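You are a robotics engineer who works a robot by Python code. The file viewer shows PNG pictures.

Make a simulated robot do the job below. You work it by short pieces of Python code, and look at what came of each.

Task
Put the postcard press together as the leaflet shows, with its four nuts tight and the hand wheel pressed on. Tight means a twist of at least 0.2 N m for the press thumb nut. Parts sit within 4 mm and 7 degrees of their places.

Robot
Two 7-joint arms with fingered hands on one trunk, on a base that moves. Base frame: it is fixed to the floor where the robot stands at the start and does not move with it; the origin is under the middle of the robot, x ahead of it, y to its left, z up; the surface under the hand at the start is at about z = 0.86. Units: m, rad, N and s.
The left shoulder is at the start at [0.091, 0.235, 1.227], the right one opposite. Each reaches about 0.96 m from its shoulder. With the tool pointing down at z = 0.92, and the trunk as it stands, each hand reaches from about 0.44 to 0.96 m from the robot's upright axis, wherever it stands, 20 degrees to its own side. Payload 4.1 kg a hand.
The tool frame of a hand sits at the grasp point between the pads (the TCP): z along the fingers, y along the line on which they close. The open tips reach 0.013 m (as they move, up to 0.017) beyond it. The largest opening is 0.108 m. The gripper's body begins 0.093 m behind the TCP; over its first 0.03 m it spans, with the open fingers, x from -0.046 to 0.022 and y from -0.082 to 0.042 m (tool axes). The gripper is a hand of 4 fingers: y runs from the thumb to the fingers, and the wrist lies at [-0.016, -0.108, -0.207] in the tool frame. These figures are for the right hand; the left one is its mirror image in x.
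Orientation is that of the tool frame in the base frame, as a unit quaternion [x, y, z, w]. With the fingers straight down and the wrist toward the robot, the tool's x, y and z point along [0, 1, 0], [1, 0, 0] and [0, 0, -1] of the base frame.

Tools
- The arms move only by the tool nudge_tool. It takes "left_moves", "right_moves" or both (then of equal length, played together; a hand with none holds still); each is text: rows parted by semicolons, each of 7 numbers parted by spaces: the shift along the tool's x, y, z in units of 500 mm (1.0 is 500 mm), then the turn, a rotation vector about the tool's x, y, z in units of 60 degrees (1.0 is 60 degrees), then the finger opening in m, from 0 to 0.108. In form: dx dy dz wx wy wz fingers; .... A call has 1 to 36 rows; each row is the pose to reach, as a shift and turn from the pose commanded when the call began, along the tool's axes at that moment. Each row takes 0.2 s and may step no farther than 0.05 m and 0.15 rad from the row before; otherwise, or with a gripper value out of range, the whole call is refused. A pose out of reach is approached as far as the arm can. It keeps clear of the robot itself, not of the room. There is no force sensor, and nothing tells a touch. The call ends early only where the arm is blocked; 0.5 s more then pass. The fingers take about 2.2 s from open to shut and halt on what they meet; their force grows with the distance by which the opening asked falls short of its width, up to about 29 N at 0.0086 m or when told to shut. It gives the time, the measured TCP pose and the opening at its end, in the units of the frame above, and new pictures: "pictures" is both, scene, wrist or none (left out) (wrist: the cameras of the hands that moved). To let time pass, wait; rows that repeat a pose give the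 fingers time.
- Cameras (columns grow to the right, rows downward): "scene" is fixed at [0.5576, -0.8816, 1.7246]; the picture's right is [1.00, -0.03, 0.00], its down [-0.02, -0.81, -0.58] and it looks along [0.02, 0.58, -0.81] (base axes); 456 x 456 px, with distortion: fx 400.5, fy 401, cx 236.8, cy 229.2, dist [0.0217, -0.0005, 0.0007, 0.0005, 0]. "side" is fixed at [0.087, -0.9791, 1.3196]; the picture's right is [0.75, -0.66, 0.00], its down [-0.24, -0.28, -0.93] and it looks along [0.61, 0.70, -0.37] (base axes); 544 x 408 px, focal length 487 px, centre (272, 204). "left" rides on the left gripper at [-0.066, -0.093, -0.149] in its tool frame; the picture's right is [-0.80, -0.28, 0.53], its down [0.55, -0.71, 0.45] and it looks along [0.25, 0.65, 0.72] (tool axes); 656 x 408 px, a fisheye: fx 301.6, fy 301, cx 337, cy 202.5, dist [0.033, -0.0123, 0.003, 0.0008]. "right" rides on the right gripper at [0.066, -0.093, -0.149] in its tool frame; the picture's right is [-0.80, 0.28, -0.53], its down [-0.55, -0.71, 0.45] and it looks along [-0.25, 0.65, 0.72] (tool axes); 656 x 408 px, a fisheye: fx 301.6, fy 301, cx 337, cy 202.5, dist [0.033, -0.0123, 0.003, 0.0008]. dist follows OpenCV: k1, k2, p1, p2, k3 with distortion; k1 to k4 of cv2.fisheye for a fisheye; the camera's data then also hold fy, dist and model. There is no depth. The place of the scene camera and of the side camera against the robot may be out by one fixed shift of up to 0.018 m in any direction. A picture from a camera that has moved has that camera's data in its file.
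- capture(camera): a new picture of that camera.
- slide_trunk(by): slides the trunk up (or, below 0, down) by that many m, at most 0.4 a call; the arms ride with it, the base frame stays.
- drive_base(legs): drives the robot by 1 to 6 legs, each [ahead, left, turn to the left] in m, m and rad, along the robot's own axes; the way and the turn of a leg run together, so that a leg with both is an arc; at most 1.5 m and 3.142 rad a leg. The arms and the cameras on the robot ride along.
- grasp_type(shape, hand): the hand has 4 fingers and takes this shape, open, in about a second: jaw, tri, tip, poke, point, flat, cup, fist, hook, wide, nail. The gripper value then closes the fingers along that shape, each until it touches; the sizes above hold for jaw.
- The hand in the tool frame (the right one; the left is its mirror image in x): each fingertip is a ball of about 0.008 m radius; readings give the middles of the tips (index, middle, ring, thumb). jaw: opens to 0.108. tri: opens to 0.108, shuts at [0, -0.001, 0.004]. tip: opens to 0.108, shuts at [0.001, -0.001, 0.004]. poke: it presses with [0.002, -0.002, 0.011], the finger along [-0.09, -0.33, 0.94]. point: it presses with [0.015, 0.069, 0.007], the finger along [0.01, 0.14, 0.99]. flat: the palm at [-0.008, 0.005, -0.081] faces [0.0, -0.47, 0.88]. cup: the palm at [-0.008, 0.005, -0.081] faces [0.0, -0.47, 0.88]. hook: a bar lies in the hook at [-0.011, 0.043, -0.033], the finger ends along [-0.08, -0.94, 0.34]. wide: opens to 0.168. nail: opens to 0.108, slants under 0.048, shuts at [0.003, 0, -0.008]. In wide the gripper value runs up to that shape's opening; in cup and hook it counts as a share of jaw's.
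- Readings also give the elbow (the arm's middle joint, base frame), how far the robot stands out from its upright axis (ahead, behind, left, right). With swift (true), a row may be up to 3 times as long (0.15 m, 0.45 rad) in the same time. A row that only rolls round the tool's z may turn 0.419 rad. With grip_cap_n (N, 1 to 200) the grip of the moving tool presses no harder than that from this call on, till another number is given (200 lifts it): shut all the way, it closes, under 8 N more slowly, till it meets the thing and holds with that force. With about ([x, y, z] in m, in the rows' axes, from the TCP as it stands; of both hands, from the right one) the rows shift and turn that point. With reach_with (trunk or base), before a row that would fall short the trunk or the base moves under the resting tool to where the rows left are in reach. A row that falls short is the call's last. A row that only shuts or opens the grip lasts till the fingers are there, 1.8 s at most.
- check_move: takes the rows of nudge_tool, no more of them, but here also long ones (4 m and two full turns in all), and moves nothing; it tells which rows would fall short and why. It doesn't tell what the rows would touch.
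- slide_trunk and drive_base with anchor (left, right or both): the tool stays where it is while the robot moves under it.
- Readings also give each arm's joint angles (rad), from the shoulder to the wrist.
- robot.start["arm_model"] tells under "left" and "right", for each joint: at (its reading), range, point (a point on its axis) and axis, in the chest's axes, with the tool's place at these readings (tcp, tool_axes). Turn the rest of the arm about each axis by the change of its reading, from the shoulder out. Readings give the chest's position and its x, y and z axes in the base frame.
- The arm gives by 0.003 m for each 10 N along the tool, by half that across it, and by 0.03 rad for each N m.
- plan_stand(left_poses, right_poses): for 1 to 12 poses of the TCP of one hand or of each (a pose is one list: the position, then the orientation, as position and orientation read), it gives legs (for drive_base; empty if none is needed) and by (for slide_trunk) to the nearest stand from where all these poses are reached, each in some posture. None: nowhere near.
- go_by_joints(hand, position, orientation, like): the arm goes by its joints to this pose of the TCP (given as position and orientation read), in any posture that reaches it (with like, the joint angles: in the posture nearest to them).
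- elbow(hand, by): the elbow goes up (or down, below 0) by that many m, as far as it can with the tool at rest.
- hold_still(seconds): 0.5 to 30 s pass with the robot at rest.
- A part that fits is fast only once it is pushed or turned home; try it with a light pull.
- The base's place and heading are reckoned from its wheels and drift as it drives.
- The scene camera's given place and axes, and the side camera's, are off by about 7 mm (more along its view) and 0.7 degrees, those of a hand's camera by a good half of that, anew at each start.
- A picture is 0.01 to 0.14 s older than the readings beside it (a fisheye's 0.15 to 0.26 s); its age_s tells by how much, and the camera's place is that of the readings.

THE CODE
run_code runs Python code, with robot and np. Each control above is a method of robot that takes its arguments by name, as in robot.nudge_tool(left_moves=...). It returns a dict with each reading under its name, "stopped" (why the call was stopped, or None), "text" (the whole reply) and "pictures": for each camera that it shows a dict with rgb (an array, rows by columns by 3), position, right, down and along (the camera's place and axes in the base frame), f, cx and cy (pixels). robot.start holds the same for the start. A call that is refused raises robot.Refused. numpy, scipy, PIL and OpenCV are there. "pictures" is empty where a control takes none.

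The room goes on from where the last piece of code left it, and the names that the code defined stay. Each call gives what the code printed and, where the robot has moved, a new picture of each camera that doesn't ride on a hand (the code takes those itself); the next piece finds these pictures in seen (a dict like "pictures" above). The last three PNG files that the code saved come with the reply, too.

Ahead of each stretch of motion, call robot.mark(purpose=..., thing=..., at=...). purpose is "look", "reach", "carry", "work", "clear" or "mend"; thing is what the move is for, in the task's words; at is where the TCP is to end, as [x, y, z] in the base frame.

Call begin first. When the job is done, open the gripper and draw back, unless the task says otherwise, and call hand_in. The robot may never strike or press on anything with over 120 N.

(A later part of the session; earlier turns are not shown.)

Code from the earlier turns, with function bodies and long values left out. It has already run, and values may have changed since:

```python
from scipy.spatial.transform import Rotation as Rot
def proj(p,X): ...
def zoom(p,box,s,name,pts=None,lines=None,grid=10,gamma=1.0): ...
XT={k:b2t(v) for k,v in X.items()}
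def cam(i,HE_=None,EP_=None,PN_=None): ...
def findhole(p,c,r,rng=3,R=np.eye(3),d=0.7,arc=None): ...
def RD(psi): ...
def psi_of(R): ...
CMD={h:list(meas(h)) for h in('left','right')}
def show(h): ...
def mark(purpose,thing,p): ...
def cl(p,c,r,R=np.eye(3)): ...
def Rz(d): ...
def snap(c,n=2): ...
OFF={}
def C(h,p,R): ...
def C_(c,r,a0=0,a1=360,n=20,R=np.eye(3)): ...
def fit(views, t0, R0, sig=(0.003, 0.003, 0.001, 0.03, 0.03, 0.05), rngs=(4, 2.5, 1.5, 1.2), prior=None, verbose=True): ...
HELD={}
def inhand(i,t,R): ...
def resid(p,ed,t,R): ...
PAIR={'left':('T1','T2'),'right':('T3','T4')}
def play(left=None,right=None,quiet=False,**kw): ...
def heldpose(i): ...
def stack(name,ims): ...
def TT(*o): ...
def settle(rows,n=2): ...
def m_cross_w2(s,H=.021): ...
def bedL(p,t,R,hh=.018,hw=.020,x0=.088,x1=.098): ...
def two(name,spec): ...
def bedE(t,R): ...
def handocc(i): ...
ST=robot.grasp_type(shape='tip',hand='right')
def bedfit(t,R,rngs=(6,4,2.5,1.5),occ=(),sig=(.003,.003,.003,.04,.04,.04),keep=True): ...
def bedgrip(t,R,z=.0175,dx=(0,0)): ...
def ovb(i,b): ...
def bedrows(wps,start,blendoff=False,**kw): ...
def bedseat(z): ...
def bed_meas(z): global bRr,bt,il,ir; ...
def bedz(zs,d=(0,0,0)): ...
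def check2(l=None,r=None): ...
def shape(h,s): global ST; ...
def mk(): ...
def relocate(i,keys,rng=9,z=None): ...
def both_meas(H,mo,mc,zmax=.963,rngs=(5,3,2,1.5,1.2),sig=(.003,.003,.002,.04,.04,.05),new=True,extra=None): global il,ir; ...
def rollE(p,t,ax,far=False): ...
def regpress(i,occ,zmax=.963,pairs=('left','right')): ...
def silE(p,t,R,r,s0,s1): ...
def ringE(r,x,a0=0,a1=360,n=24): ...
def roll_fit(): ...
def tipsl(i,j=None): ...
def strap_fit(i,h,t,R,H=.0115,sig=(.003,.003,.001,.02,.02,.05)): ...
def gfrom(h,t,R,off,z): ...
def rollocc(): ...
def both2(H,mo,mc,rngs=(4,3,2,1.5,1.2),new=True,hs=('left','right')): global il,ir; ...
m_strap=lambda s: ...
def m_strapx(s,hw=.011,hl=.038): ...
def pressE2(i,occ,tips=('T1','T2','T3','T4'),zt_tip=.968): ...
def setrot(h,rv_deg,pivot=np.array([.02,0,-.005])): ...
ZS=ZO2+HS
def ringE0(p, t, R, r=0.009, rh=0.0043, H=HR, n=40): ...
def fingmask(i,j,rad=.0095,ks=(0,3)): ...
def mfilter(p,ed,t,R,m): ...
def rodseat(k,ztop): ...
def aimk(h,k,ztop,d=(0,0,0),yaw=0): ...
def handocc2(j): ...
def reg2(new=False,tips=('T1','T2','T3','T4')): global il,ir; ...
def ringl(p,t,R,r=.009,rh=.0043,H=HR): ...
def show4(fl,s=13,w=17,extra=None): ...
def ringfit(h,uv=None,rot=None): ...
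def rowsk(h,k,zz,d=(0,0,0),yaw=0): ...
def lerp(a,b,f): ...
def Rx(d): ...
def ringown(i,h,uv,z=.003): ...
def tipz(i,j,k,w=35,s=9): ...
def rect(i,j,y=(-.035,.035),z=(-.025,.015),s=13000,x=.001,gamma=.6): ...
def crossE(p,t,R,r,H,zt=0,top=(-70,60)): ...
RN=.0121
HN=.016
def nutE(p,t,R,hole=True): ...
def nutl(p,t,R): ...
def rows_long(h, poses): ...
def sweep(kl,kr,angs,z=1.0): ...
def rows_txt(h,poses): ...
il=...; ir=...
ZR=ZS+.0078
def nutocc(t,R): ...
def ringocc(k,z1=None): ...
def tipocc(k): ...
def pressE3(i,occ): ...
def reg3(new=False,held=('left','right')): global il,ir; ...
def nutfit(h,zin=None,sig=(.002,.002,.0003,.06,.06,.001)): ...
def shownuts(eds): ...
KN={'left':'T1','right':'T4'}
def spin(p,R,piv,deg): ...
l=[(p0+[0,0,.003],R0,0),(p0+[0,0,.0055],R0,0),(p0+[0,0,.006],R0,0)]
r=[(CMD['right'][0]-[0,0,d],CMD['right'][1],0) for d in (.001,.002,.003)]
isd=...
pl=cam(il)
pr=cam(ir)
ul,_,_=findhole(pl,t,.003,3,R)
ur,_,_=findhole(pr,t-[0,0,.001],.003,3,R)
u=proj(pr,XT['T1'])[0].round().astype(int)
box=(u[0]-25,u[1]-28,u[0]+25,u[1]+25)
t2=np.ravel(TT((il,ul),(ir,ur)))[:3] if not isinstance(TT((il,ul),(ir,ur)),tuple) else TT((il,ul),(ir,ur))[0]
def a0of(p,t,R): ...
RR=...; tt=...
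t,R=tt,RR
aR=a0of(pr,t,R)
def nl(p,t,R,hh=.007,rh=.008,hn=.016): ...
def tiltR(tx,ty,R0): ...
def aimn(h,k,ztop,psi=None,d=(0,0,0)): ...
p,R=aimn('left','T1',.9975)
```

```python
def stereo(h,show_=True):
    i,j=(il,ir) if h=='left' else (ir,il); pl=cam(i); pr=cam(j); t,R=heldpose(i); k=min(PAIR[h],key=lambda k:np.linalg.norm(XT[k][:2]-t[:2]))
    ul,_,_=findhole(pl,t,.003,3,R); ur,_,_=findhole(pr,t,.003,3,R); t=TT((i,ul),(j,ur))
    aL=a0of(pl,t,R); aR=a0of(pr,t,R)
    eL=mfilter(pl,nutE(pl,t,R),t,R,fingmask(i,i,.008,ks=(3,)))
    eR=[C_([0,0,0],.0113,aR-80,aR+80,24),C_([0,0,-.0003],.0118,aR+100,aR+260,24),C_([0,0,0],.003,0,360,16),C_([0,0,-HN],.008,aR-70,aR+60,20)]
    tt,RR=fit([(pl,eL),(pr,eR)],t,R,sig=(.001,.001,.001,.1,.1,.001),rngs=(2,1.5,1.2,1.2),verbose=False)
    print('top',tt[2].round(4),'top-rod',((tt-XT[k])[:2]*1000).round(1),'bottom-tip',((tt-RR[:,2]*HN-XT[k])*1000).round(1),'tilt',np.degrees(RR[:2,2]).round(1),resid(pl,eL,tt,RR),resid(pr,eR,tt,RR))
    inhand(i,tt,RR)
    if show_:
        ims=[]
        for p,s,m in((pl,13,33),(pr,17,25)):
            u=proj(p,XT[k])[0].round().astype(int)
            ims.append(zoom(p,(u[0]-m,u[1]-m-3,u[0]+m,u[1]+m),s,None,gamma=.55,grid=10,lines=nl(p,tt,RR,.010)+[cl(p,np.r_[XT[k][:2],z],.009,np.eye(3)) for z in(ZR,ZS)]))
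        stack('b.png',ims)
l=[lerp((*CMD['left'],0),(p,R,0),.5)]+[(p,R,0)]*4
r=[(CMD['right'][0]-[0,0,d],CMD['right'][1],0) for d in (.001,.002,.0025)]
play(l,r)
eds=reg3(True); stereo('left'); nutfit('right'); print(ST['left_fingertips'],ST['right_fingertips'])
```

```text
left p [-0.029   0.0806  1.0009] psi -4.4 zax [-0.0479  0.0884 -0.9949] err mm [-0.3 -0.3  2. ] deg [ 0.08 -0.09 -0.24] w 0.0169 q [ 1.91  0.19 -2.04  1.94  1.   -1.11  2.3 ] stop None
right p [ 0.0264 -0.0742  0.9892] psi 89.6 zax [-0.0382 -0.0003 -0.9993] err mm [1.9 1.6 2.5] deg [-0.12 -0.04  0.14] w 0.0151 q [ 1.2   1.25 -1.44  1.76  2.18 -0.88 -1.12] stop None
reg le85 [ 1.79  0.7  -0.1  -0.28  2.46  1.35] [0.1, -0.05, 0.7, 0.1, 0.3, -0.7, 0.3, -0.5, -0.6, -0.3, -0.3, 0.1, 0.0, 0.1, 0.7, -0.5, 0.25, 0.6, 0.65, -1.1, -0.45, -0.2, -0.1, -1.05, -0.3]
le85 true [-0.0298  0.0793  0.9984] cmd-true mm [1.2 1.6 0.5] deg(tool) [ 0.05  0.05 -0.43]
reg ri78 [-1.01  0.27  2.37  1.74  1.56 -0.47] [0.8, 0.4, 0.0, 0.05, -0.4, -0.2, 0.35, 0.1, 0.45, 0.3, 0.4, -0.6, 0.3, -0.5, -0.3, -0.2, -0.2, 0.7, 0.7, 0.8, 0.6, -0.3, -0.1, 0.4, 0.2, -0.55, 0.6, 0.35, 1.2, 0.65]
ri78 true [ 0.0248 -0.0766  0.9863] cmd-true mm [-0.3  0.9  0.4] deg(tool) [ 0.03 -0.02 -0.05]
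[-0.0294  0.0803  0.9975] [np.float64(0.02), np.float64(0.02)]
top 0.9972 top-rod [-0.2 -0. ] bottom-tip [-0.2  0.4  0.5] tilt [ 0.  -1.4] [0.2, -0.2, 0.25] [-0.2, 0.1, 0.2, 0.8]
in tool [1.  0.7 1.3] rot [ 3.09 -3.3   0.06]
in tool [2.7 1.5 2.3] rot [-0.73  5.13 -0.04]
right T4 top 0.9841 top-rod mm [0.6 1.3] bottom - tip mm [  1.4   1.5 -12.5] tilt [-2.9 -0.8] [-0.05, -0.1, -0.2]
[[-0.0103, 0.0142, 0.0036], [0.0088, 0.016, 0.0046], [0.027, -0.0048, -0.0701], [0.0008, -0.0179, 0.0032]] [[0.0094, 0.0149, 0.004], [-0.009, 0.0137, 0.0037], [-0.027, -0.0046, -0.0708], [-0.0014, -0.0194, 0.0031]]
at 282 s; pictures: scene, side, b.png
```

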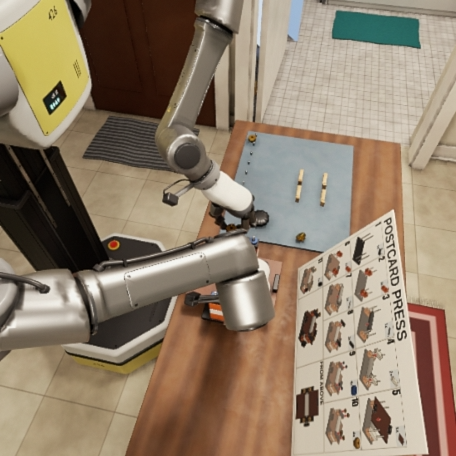

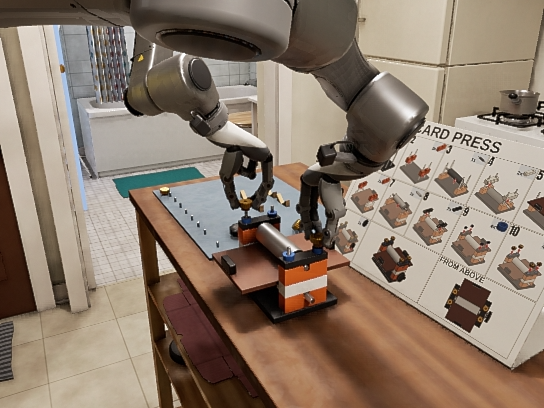

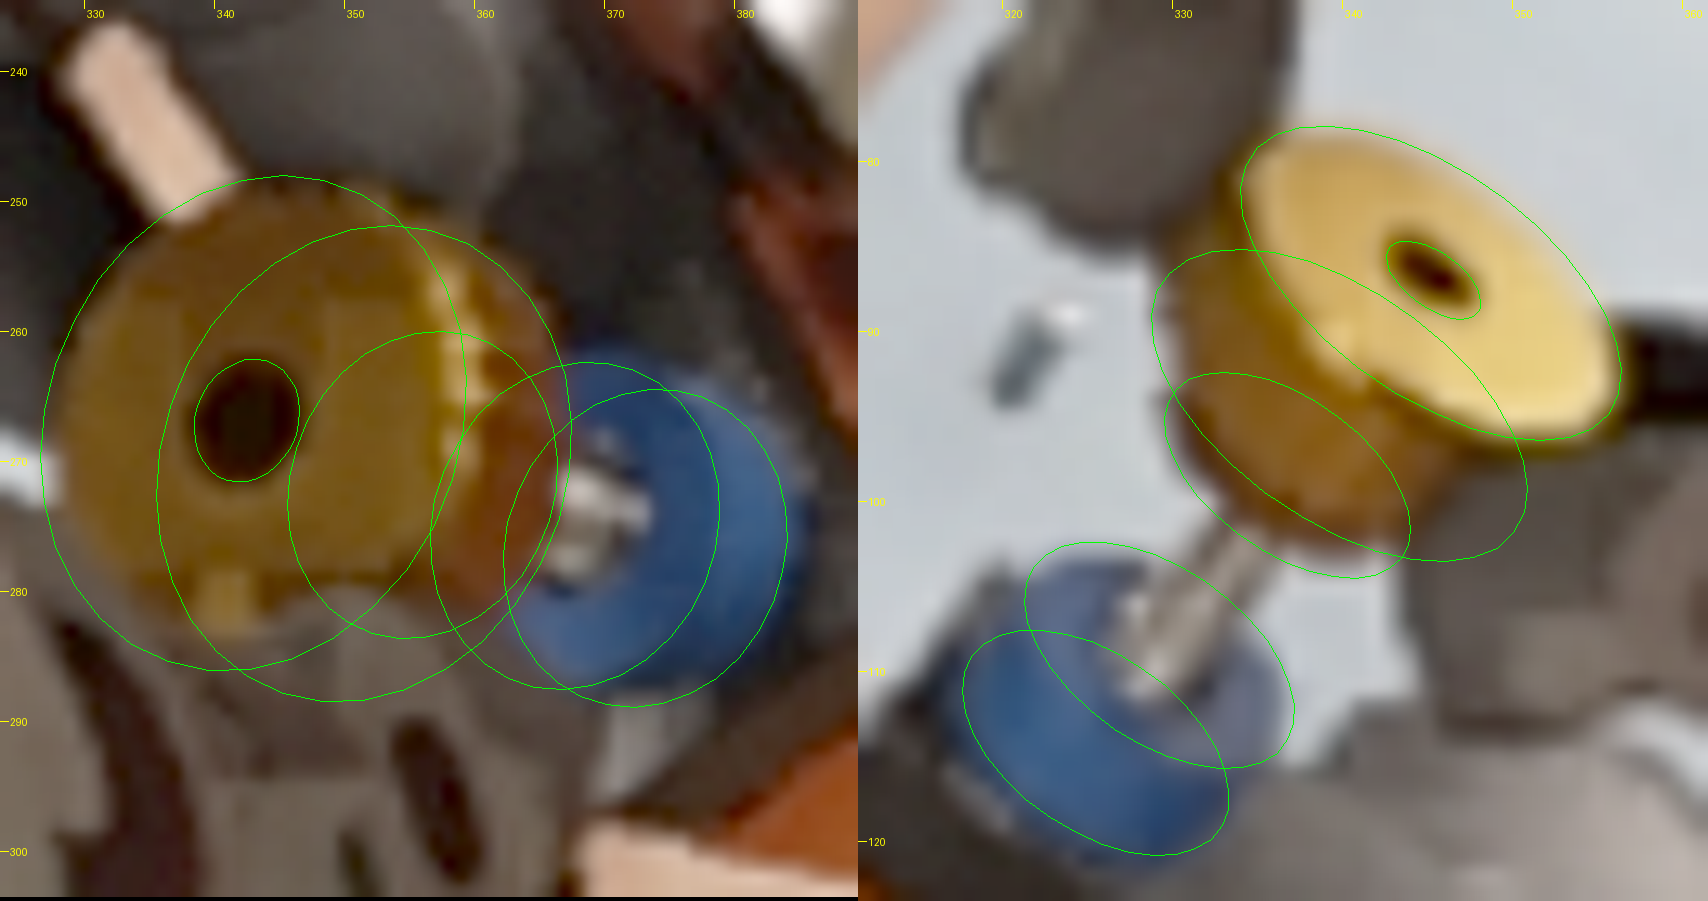

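```python
p0,R0=CMD['left']; mark('carry','press thumb nut',p0-[0,0,.007])
play([(p0-[0,0,d],R0,0) for d in (.0015,.003,.0045,.006,.007,.007,.007)])
eds=reg3(True); stereo('left'); nutfit('right'); print(ST['left_fingertips'],ST['right_fingertips']); show('right')
```

```text
left p [-0.0292  0.0802  0.9917] psi -4.3 zax [-0.0466  0.0899 -0.9949] err mm [-0.5 -0.8 -0.2] deg [ 0.17 -0.17 -0.16] w 0.0171 q [ 1.9   0.18 -2.05  1.93  0.99 -1.11  2.3 ] stop None
reg le86 [ 0.91  1.1   0.37 -0.7   0.6   2.42] [-0.1, 0.3, -0.1, 0.3, -0.6, 0.5, -0.35, -0.15, -0.5, -0.4, 0.1, 0.0, 0.0, 1.0, -0.5, 0.2, 0.7, -0.7, -0.65, -0.1, -0.3, -1.1, -0.45]
le86 true [-0.0296  0.0791  0.9909] cmd-true mm [1.  1.8 1. ] deg(tool) [ 0.07 -0.11 -0.39]
reg ri79 [-1.14  0.3   2.61  1.71  1.77 -0.15] [0.0, 0.05, -0.2, -0.2, 0.0, 0.1, 0.5, 0.3, 0.3, -0.5, 0.2, -0.5, -0.3, -0.2, -0.2, 0.7, 0.7, 1.0, 0.6, 0.0, 0.3, -0.55, 0.6, 0.4, -0.3, 0.55]
ri79 true [ 0.0249 -0.0765  0.9861] cmd-true mm [-0.4  0.8  0.7] deg(tool) [ 0.03 -0.04 -0.06]
[-0.0289  0.0799  0.9902] [np.float64(0.11), np.float64(0.08)]
top 0.99 top-rod [ 0.1 -0.5] bottom-tip [ 0.1 -0.4 -6.6] tilt [ 0.1 -0.6] [0.1, -0.1, -0.1] [-0.6, 0.1, 0.25, 0.45]
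in tool [0.7 0.8 0.9] rot [ 3.05 -4.3   0.03]
in tool [2.8 1.3 2.2] rot [-2.18  4.8  -0.06]
right T4 top 0.9839 top-rod mm [0.6 1.1] bottom - tip mm [  1.3   1.8 -12.7] tilt [-2.5 -2.3] [-0.1, 0.1, -0.2]
[[-0.0103, 0.0142, 0.0036], [0.0088, 0.016, 0.0046], [0.027, -0.0048, -0.0701], [0.0008, -0.0179, 0.0032]] [[0.0094, 0.0149, 0.004], [-0.009, 0.0137, 0.0037], [-0.027, -0.0046, -0.0708], [-0.0014, -0.0194, 0.0031]]
right p [ 0.0265 -0.0742  0.9891] psi 89.6 zax [-0.0382 -0.0003 -0.9993] err mm [2.  1.6 2.4] deg [-0.12 -0.04  0.14] w 0.0151 q [ 1.2   1.25 -1.44  1.76  2.18 -0.88 -1.12] stop None
at 284 s; pictures: scene, side, b.png
```

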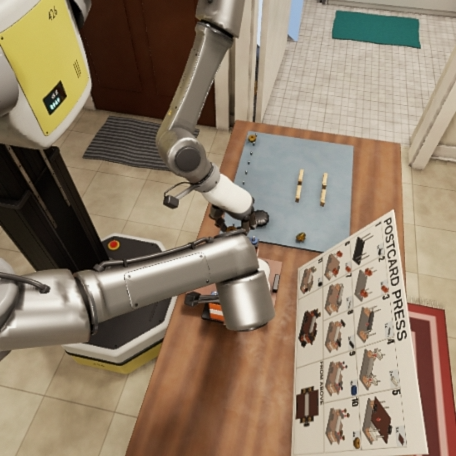

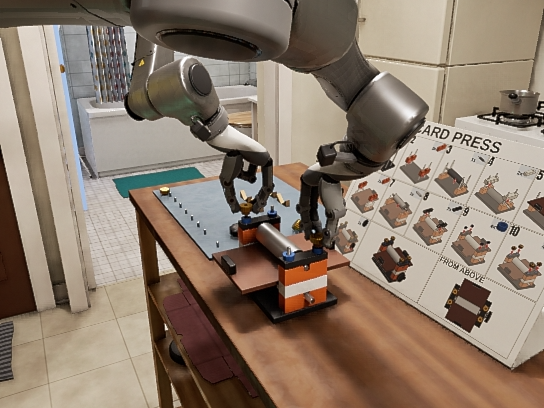

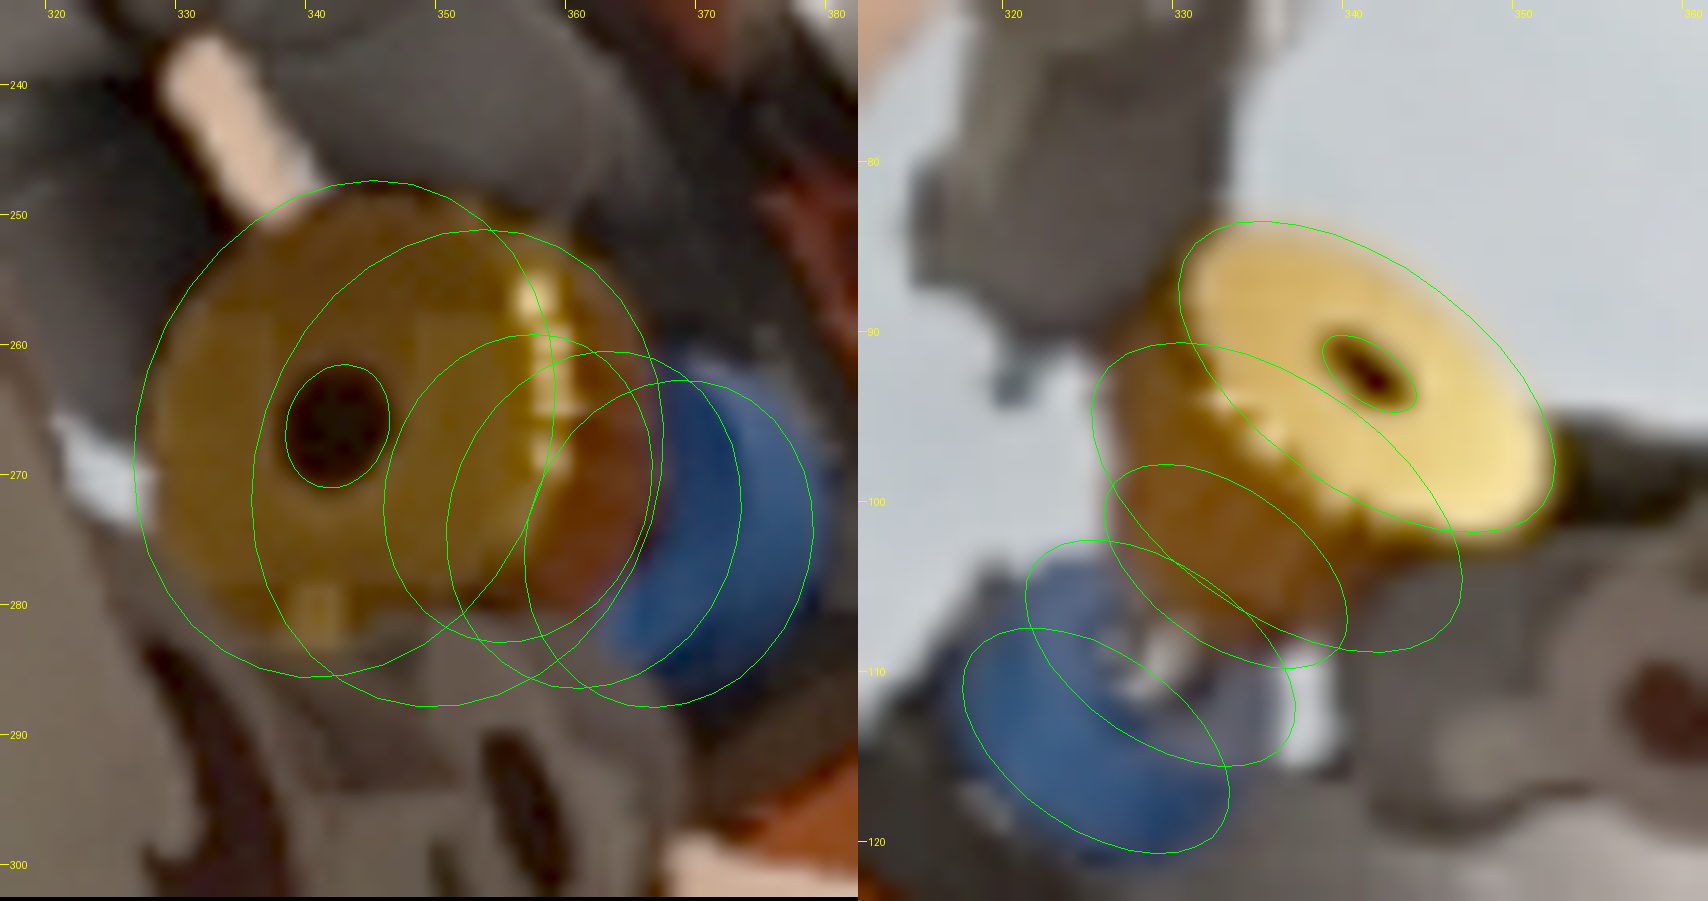

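```python
p0,R0=CMD['left']; mark('carry','press thumb nut',p0-[0,0,.008])
play([(p0-[0,0,d],R0,0) for d in (.002,.004,.006,.0075,.008,.008,.008)])
eds=reg3(True); stereo('left'); nutfit('right'); print(ST['left_fingertips'],ST['right_fingertips']); show('right')
def sidenuts(ks=('T1','T4'),name='a.png'):
    global isd
    isd=snap('side'); ps=cam(isd); ims=[]
    for k in ks:
        u=proj(ps,XT[k])[0].round().astype(int)
        ims.append(zoom(ps,(u[0]-20,u[1]-20,u[0]+20,u[1]+22),18 if len(ks)<3 else 11,None,gamma=.55,grid=5))
    stack(name,ims)
sidenuts()
```

```text
left p [-0.0291  0.0802  0.9869] psi -4.4 zax [-0.0463  0.0871 -0.9951] err mm [-0.4 -0.7  3. ] deg [ 0.01 -0.18 -0.24] w 0.0183 q [ 1.88  0.17 -2.05  1.92  0.98 -1.11  2.31] stop None
reg le87 [1.27 0.09 0.24 1.33 3.14 2.92] [-0.9, 0.3, -0.25, -0.15, -1.1, -0.2, -1.1, 1.6, -0.3, -0.3, 0.1, -0.1, 0.0, 0.7, -0.4, 0.3, 0.5, 0.95, -0.2, -0.25, -0.3, -1.1, -0.3]
le87 true [-0.0292  0.0793  0.9857] cmd-true mm [ 0.6  1.7 -1.8] deg(tool) [ 0.25  0.04 -0.49]
reg ri80 [-1.13  0.21  2.47  1.26  1.8  -0.16] [0.0, 0.25, -0.2, -0.1, -0.1, 0.1, 0.65, 0.3, 0.4, -0.5, 0.25, -0.45, -0.3, -0.2, -0.2, 0.7, 0.7, 0.9, 0.6, 0.0, 0.25, -0.6, 0.6, 0.25, 0.4, 0.5]
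ri80 true [ 0.0248 -0.0766  0.9862] cmd-true mm [-0.3  0.8  0.5] deg(tool) [ 0.   -0.   -0.08]
[-0.0286  0.0809  0.9853] [np.float64(0.47), np.float64(0.35)]
top 0.985 top-rod [0.6 0.3] bottom-tip [  0.9   0.6 -11.7] tilt [-1.1 -1.1] [-0.5, -0.2, 0.0] [-0.4, 0.2, 0.15, -0.5]
in tool [1.5 0.9 0.8] rot [ 4.01 -3.51  0.09]
in tool [2.7 1.3 2.2] rot [-1.79  4.69 -0.06]
right T4 top 0.9841 top-rod mm [0.6 1.2] bottom - tip mm [  1.3   1.7 -12.6] tilt [-2.5 -1.9] [0.0, 0.0, -0.2]
[[-0.0103, 0.0142, 0.0036], [0.0101, 0.0143, 0.0035], [0.027, -0.0048, -0.0701], [0.0008, -0.0179, 0.0032]] [[0.0094, 0.0149, 0.004], [-0.009, 0.0137, 0.0037], [-0.027, -0.0046, -0.0708], [-0.0014, -0.0194, 0.0031]]
right p [ 0.0264 -0.0742  0.9892] psi 89.6 zax [-0.0382 -0.0003 -0.9993] err mm [1.9 1.6 2.5] deg [-0.12 -0.04  0.14] w 0.0151 q [ 1.2   1.25 -1.44  1.76  2.18 -0.88 -1.12] stop None
at 285 s; pictures: scene, side, b.png, a.png
```

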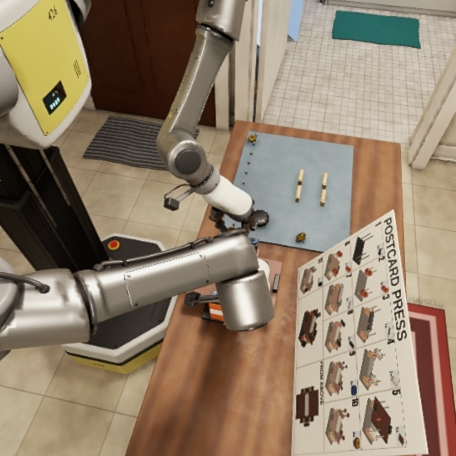

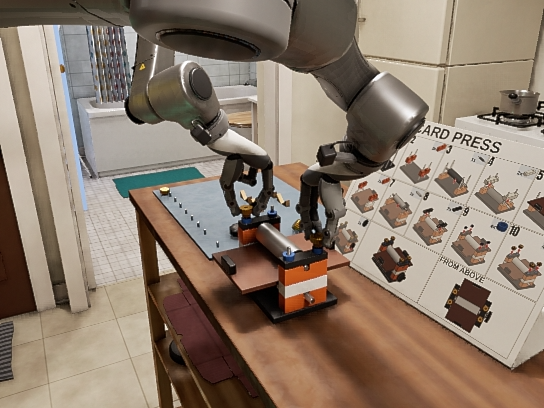

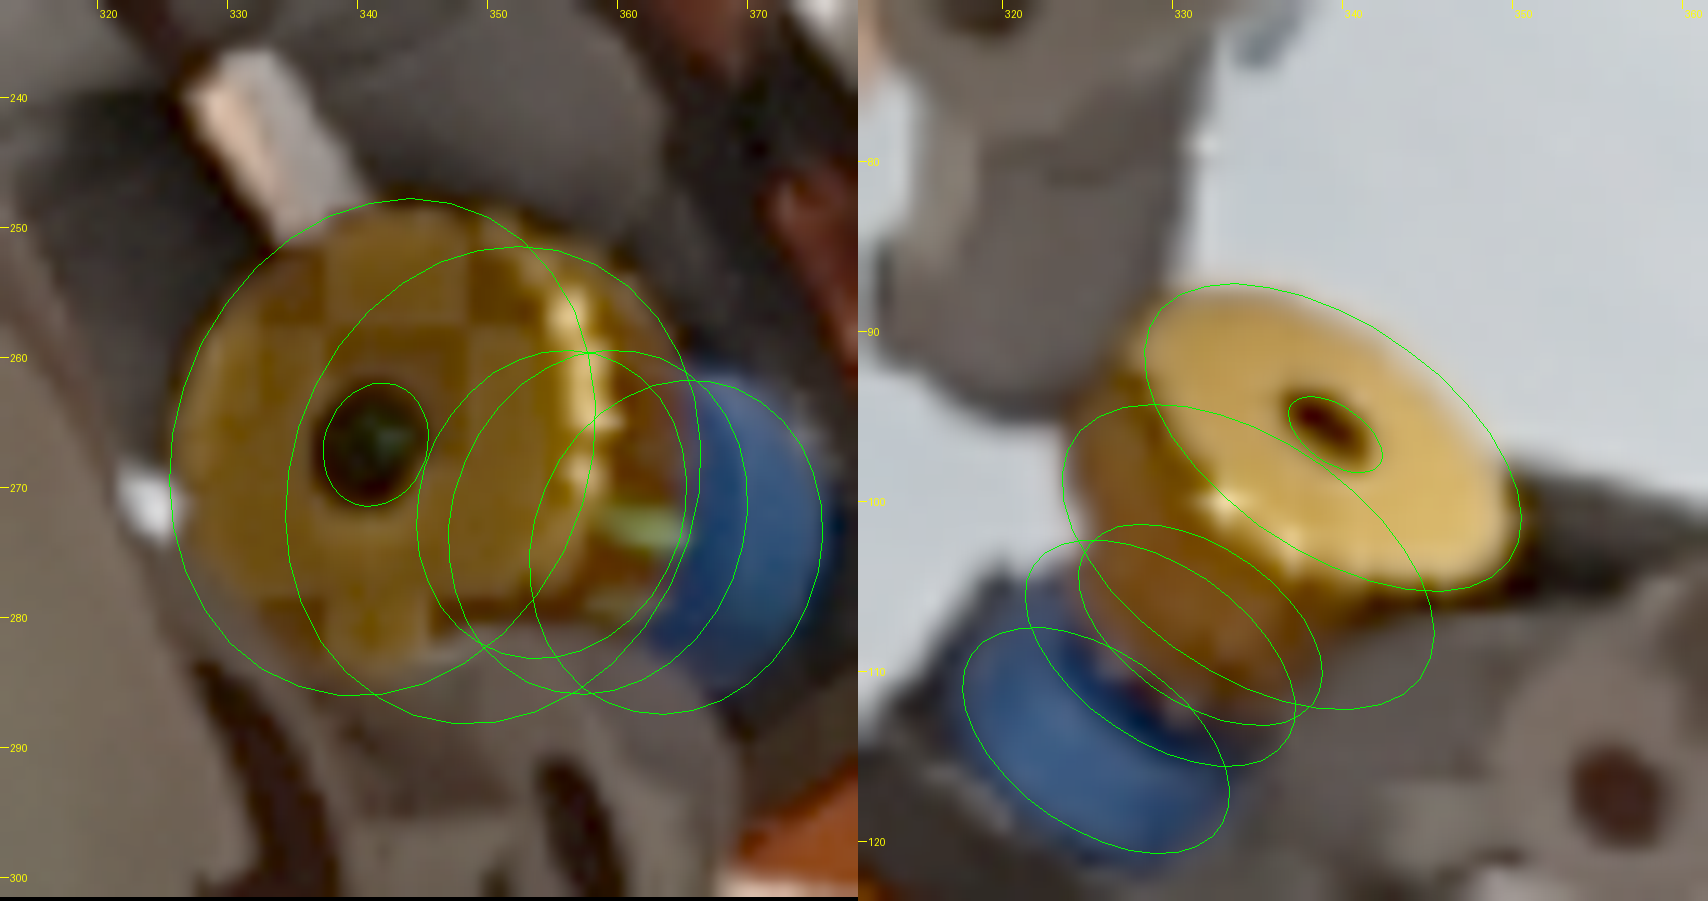

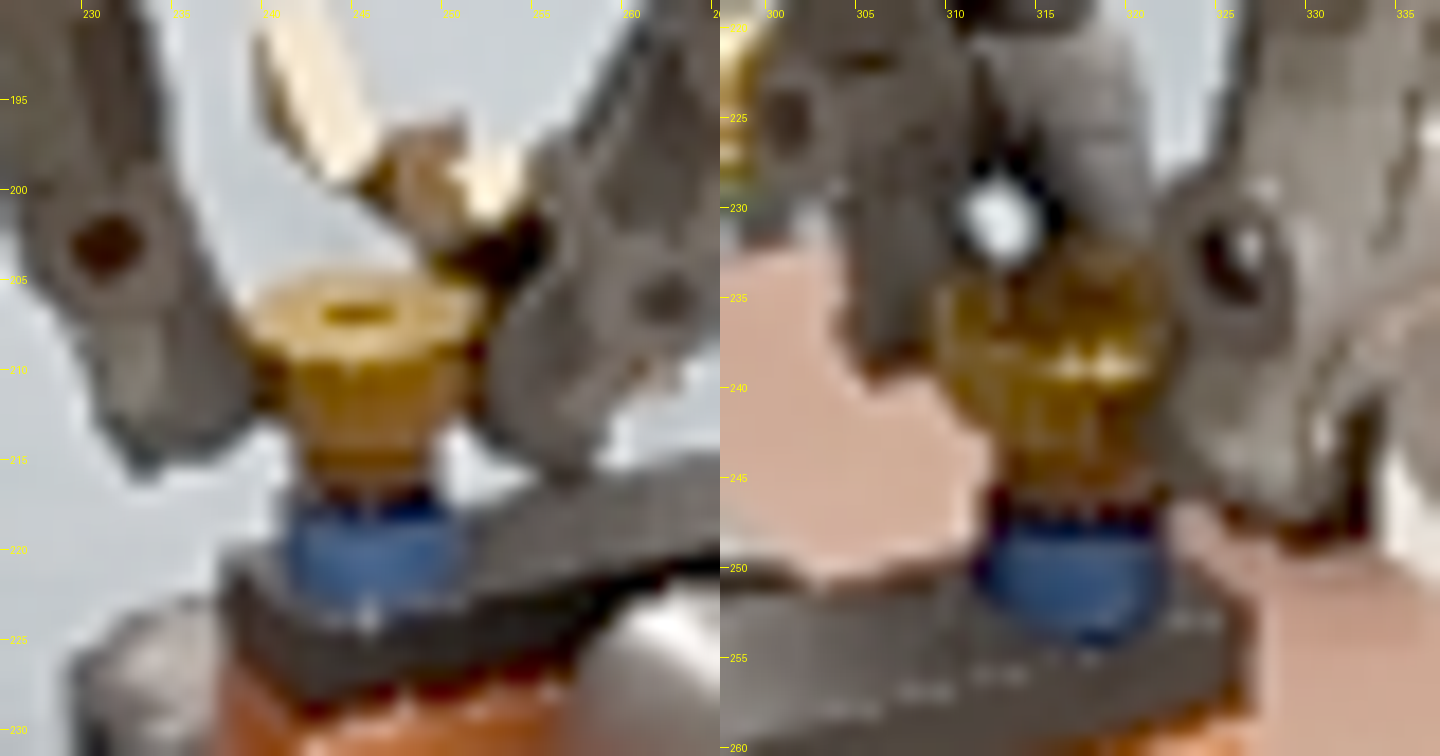

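```python
for h,i in(('left',il),('right',ir)):
    t,R=heldpose(i); inhand(i,np.r_[XT[KN[h]][:2],.985],tiltR(0,0,R))
OXY={'left':np.array([.0010,.0014,0]),'right':np.array([.0001,.0012,0])}
def prof(a,b,step):
    n=int(np.ceil(abs(b-a)/step))+1; w=np.ones(n); w[0]=w[-1]=.5
    return a+(b-a)*np.cumsum(w)/w.sum()
def stroke0(h,psi1,n,dz=0):
    p0,R0=CMD[h]; a0=psi_of(R0); ht=HELD[h][0]; tR=R0@OFF[h][1].T
    c0=p0+tR@ht; c1=np.r_[XT[KN[h]][:2],0]+OXY[h]; c1[2]=c0[2]+dz
    w=np.ones(n); w[0]=w[-1]=.5; fs=np.cumsum(w)/w.sum(); out=[]
    for f in fs:
        Q=Rz((psi1-a0)*f); c=c0+(c1-c0)*np.array([min(1,3*f),min(1,3*f),f]); out.append((c-Q@tR@ht,Q@R0,0))
    return out
for n in (16,28):
    l=stroke0('left',-222,n); r=stroke0('right',-42,n,-.001)
    try:
        ok=check2(l,r); print(n,ok); break
    except Exception as e: print(n,e)
```

```text
in tool [1.1 0.3 0.8] rot [ 3.02 -4.68  0.02]
in tool [3.3 0.2 1.3] rot [ 0.09  2.24 -0.1 ]
every row is in reach
16 True
at 285 s; pictures: scene, side
```

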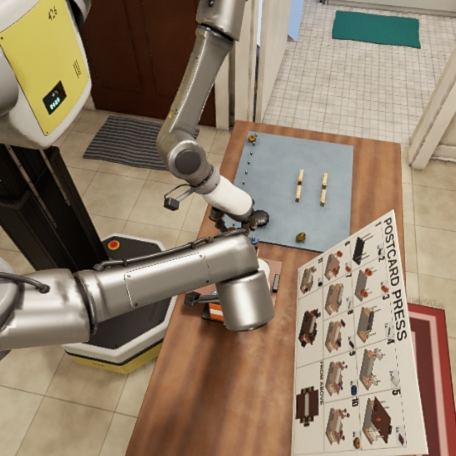

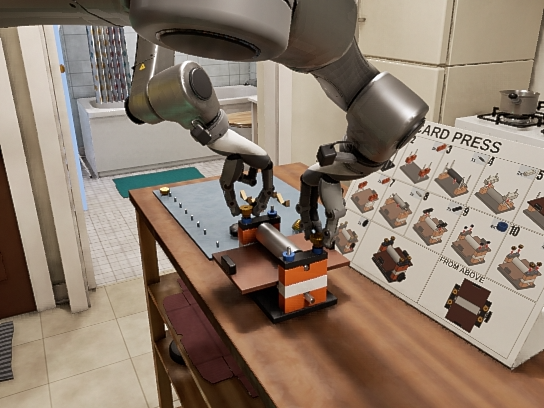

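```python
am=robot.start['arm_model']
def fk(h,q,st=None):
    st=st or ST; m=am[h]; J=m['joints'] if 'joints' in m else m
    return m
print({k:(v if k!='joints' else '...') for k,v in am['right'].items()})
print(am['right'].get('joints'))
```

```text
{'at': [0.03019, 2.55551, -0.54716, 2.42479, 0.67317, -0.1391, 1.70484], 'range': [[-1.15192, 2.96706], [-0.40143, 2.56563], [-2.56563, 2.56563], [0.03491, 2.51327], [-2.86234, 2.86234], [-2.00713, 2.00713], [-3.00197, 3.00197]], 'point': [[0.0661, -0.1647, 0.0006], [0.0668, -0.2383, 0.0007], [0.0643, -0.3017, 0.0964], [0.0858, -0.4633, 0.3115], [0.1678, -0.4704, 0.2382], [0.3506, -0.431, 0.098], [0.384, -0.431, 0.0543]], 'axis': [[-0.001, -0.9551, 0.2963], [-0.9994, -0.0089, -0.032], [-0.0218, -0.5525, 0.8332], [0.4985, 0.7164, 0.4881], [0.5857, 0.1367, -0.7989], [0.7882, 0.1336, 0.6007], [0.6062, -0.0007, -0.7953]], 'slides': [False, False, False, False, False, False, False], 'tcp': [0.46, -0.415, -0.1083], 'tool_axes': [[0.0003, 1.0, -0.0006], [1.0, -0.0003, 0.0055], [0.0055, -0.0006, -1.0]]}
None
at 285 s; pictures: none, as the robot has not moved
```

```python
stack('a.png',[zoom(cam(il),(0,0,656,408),1.4,None,grid=50,gamma=.8),zoom(cam(ir),(0,0,656,408),1.4,None,grid=50,gamma=.8)])
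zoom(cam(isd),(90,0,450,330),4,'b.png',grid=20,gamma=.8)
```

```text
at 285 s; pictures: a.png, b.png
```

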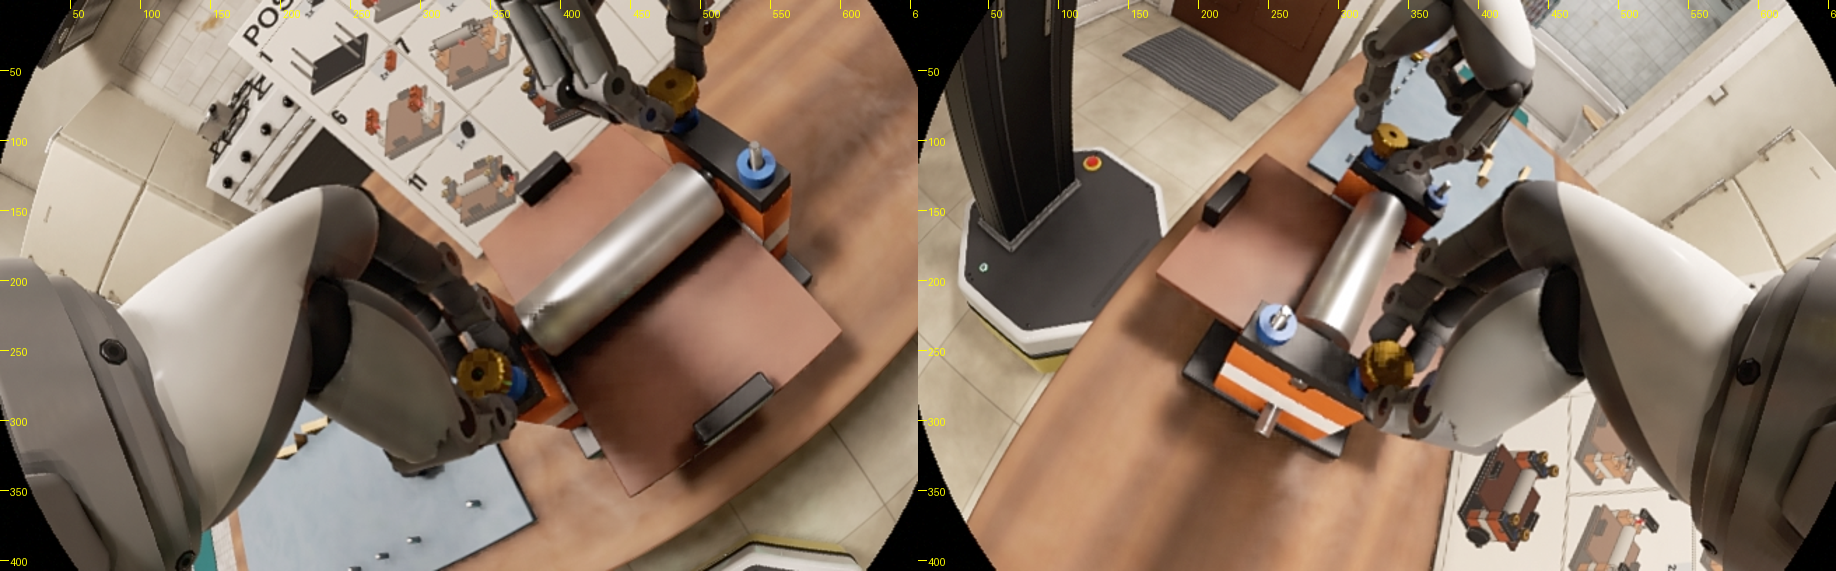

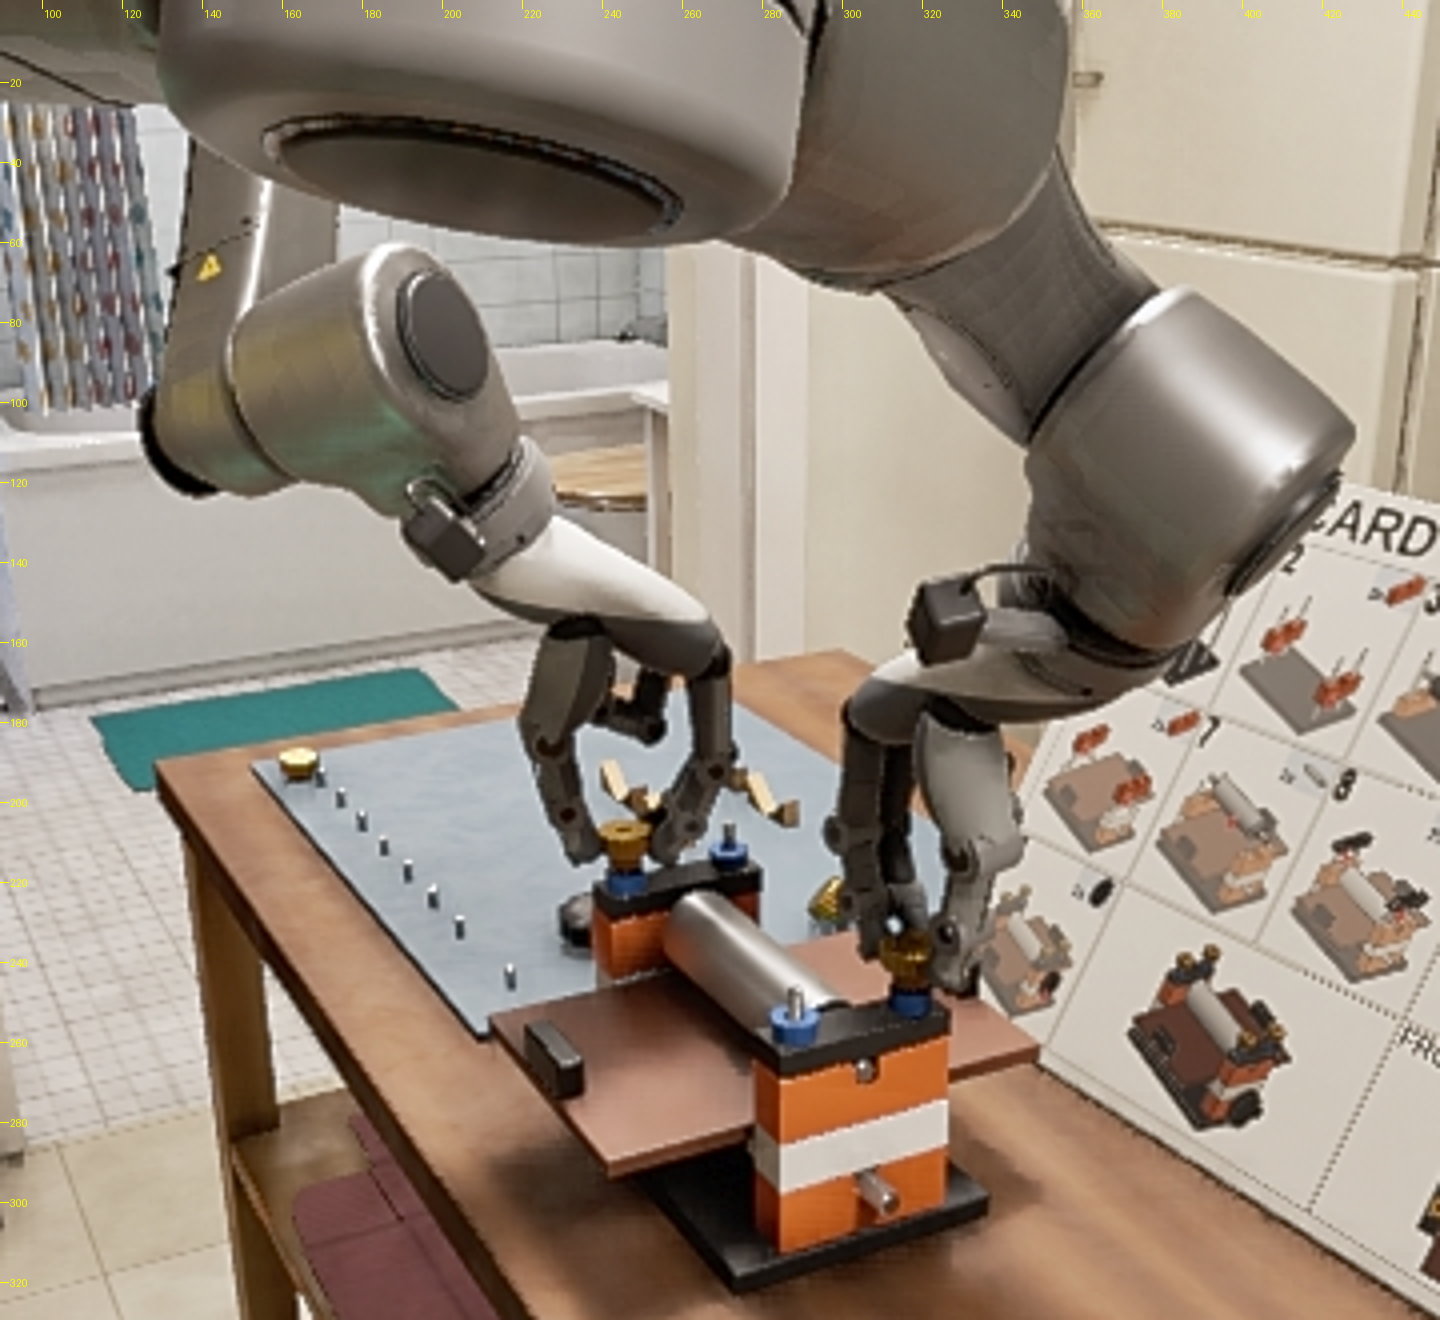

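```python
l=stroke0('left',-190,24); r=stroke0('right',-10,24,-.001)
mark('work','press thumb nuts',r[-1][0])
if check2(l,r):
    play(settle(l),settle(r))
    print(ST['left_fingertips'],ST['right_fingertips'])
    eds=reg3(True); nutfit('left'); nutfit('right'); shownuts(eds); sidenuts(name='b.png')
```

```text
every row is in reach
left p [-0.0288  0.0804  0.9858] psi 170.0 zax [ 0.0365 -0.0923 -0.9951] err mm [-1.4 -2.6  1.9] deg [-0.05  0.25 -0.03] w 0.0176 q [ 1.72  0.06 -2.15  0.9  -0.4   1.4   0.52] stop None
right p [ 0.0211 -0.0796  0.9876] psi -9.7 zax [ 0.013   0.0372 -0.9992] err mm [ 0.3 -1.3  1.9] deg [-0.05 -0.28  0.29] w 0.0157 q [ 0.89  1.29 -1.37  2.24  0.44 -1.15  1.66] stop None
[[-0.0103, 0.0142, 0.0036], [0.0103, 0.0152, 0.0043], [0.027, -0.0048, -0.0701], [0.0008, -0.0179, 0.0032]] [[0.0094, 0.0149, 0.004], [-0.009, 0.0137, 0.0037], [-0.027, -0.0046, -0.0708], [-0.0014, -0.0194, 0.0031]]
reg le88 [ 0.64  0.08  1.54 -1.74 -0.67  1.83] [0.1, -0.6, 0.5, -0.3, 0.3, 0.2, 0.1, 0.2, 0.1, 0.3, -0.2, -0.2, 0.2, -0.2, -0.1, 0.3, -0.4, -0.15, 0.9, 0.15]
le88 true [-0.028   0.0827  0.9844] cmd-true mm [ 0.6  0.2 -0.5] deg(tool) [ 0.26 -0.16 -0.22]
reg ri81 [-0.23  0.17 -1.61 -0.02 -3.3   2.63] [0.1, -0.5, -0.2, -0.25, 0.3, 0.1, 0.4, 0.1, 0.25, -0.3, -0.4, 0.0, 1.3, 0.1]
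ri81 true [ 0.0197 -0.078   0.9873] cmd-true mm [ 1.1 -0.4 -1.6] deg(tool) [ 0.34 -0.32  0.21]
in tool [3.  1.5 0.7] rot [ 5.28 -3.01  0.16]
left T1 top 0.9838 top-rod mm [-1.2 -0.4] bottom - tip mm [ -1.9  -0.8 -12.8] tilt [2.6 1.4] [-0.25, 0.2, -0.4]
in tool [2.  1.4 1.1] rot [-1.44  3.1  -0.05]
right T4 top 0.9863 top-rod mm [0.  0.1] bottom - tip mm [  0.5  -0.1 -10.4] tilt [-1.8  0.9] [-0.15, -0.15, -0.25]
at 291 s; pictures: scene, side, a.png, b.png
```

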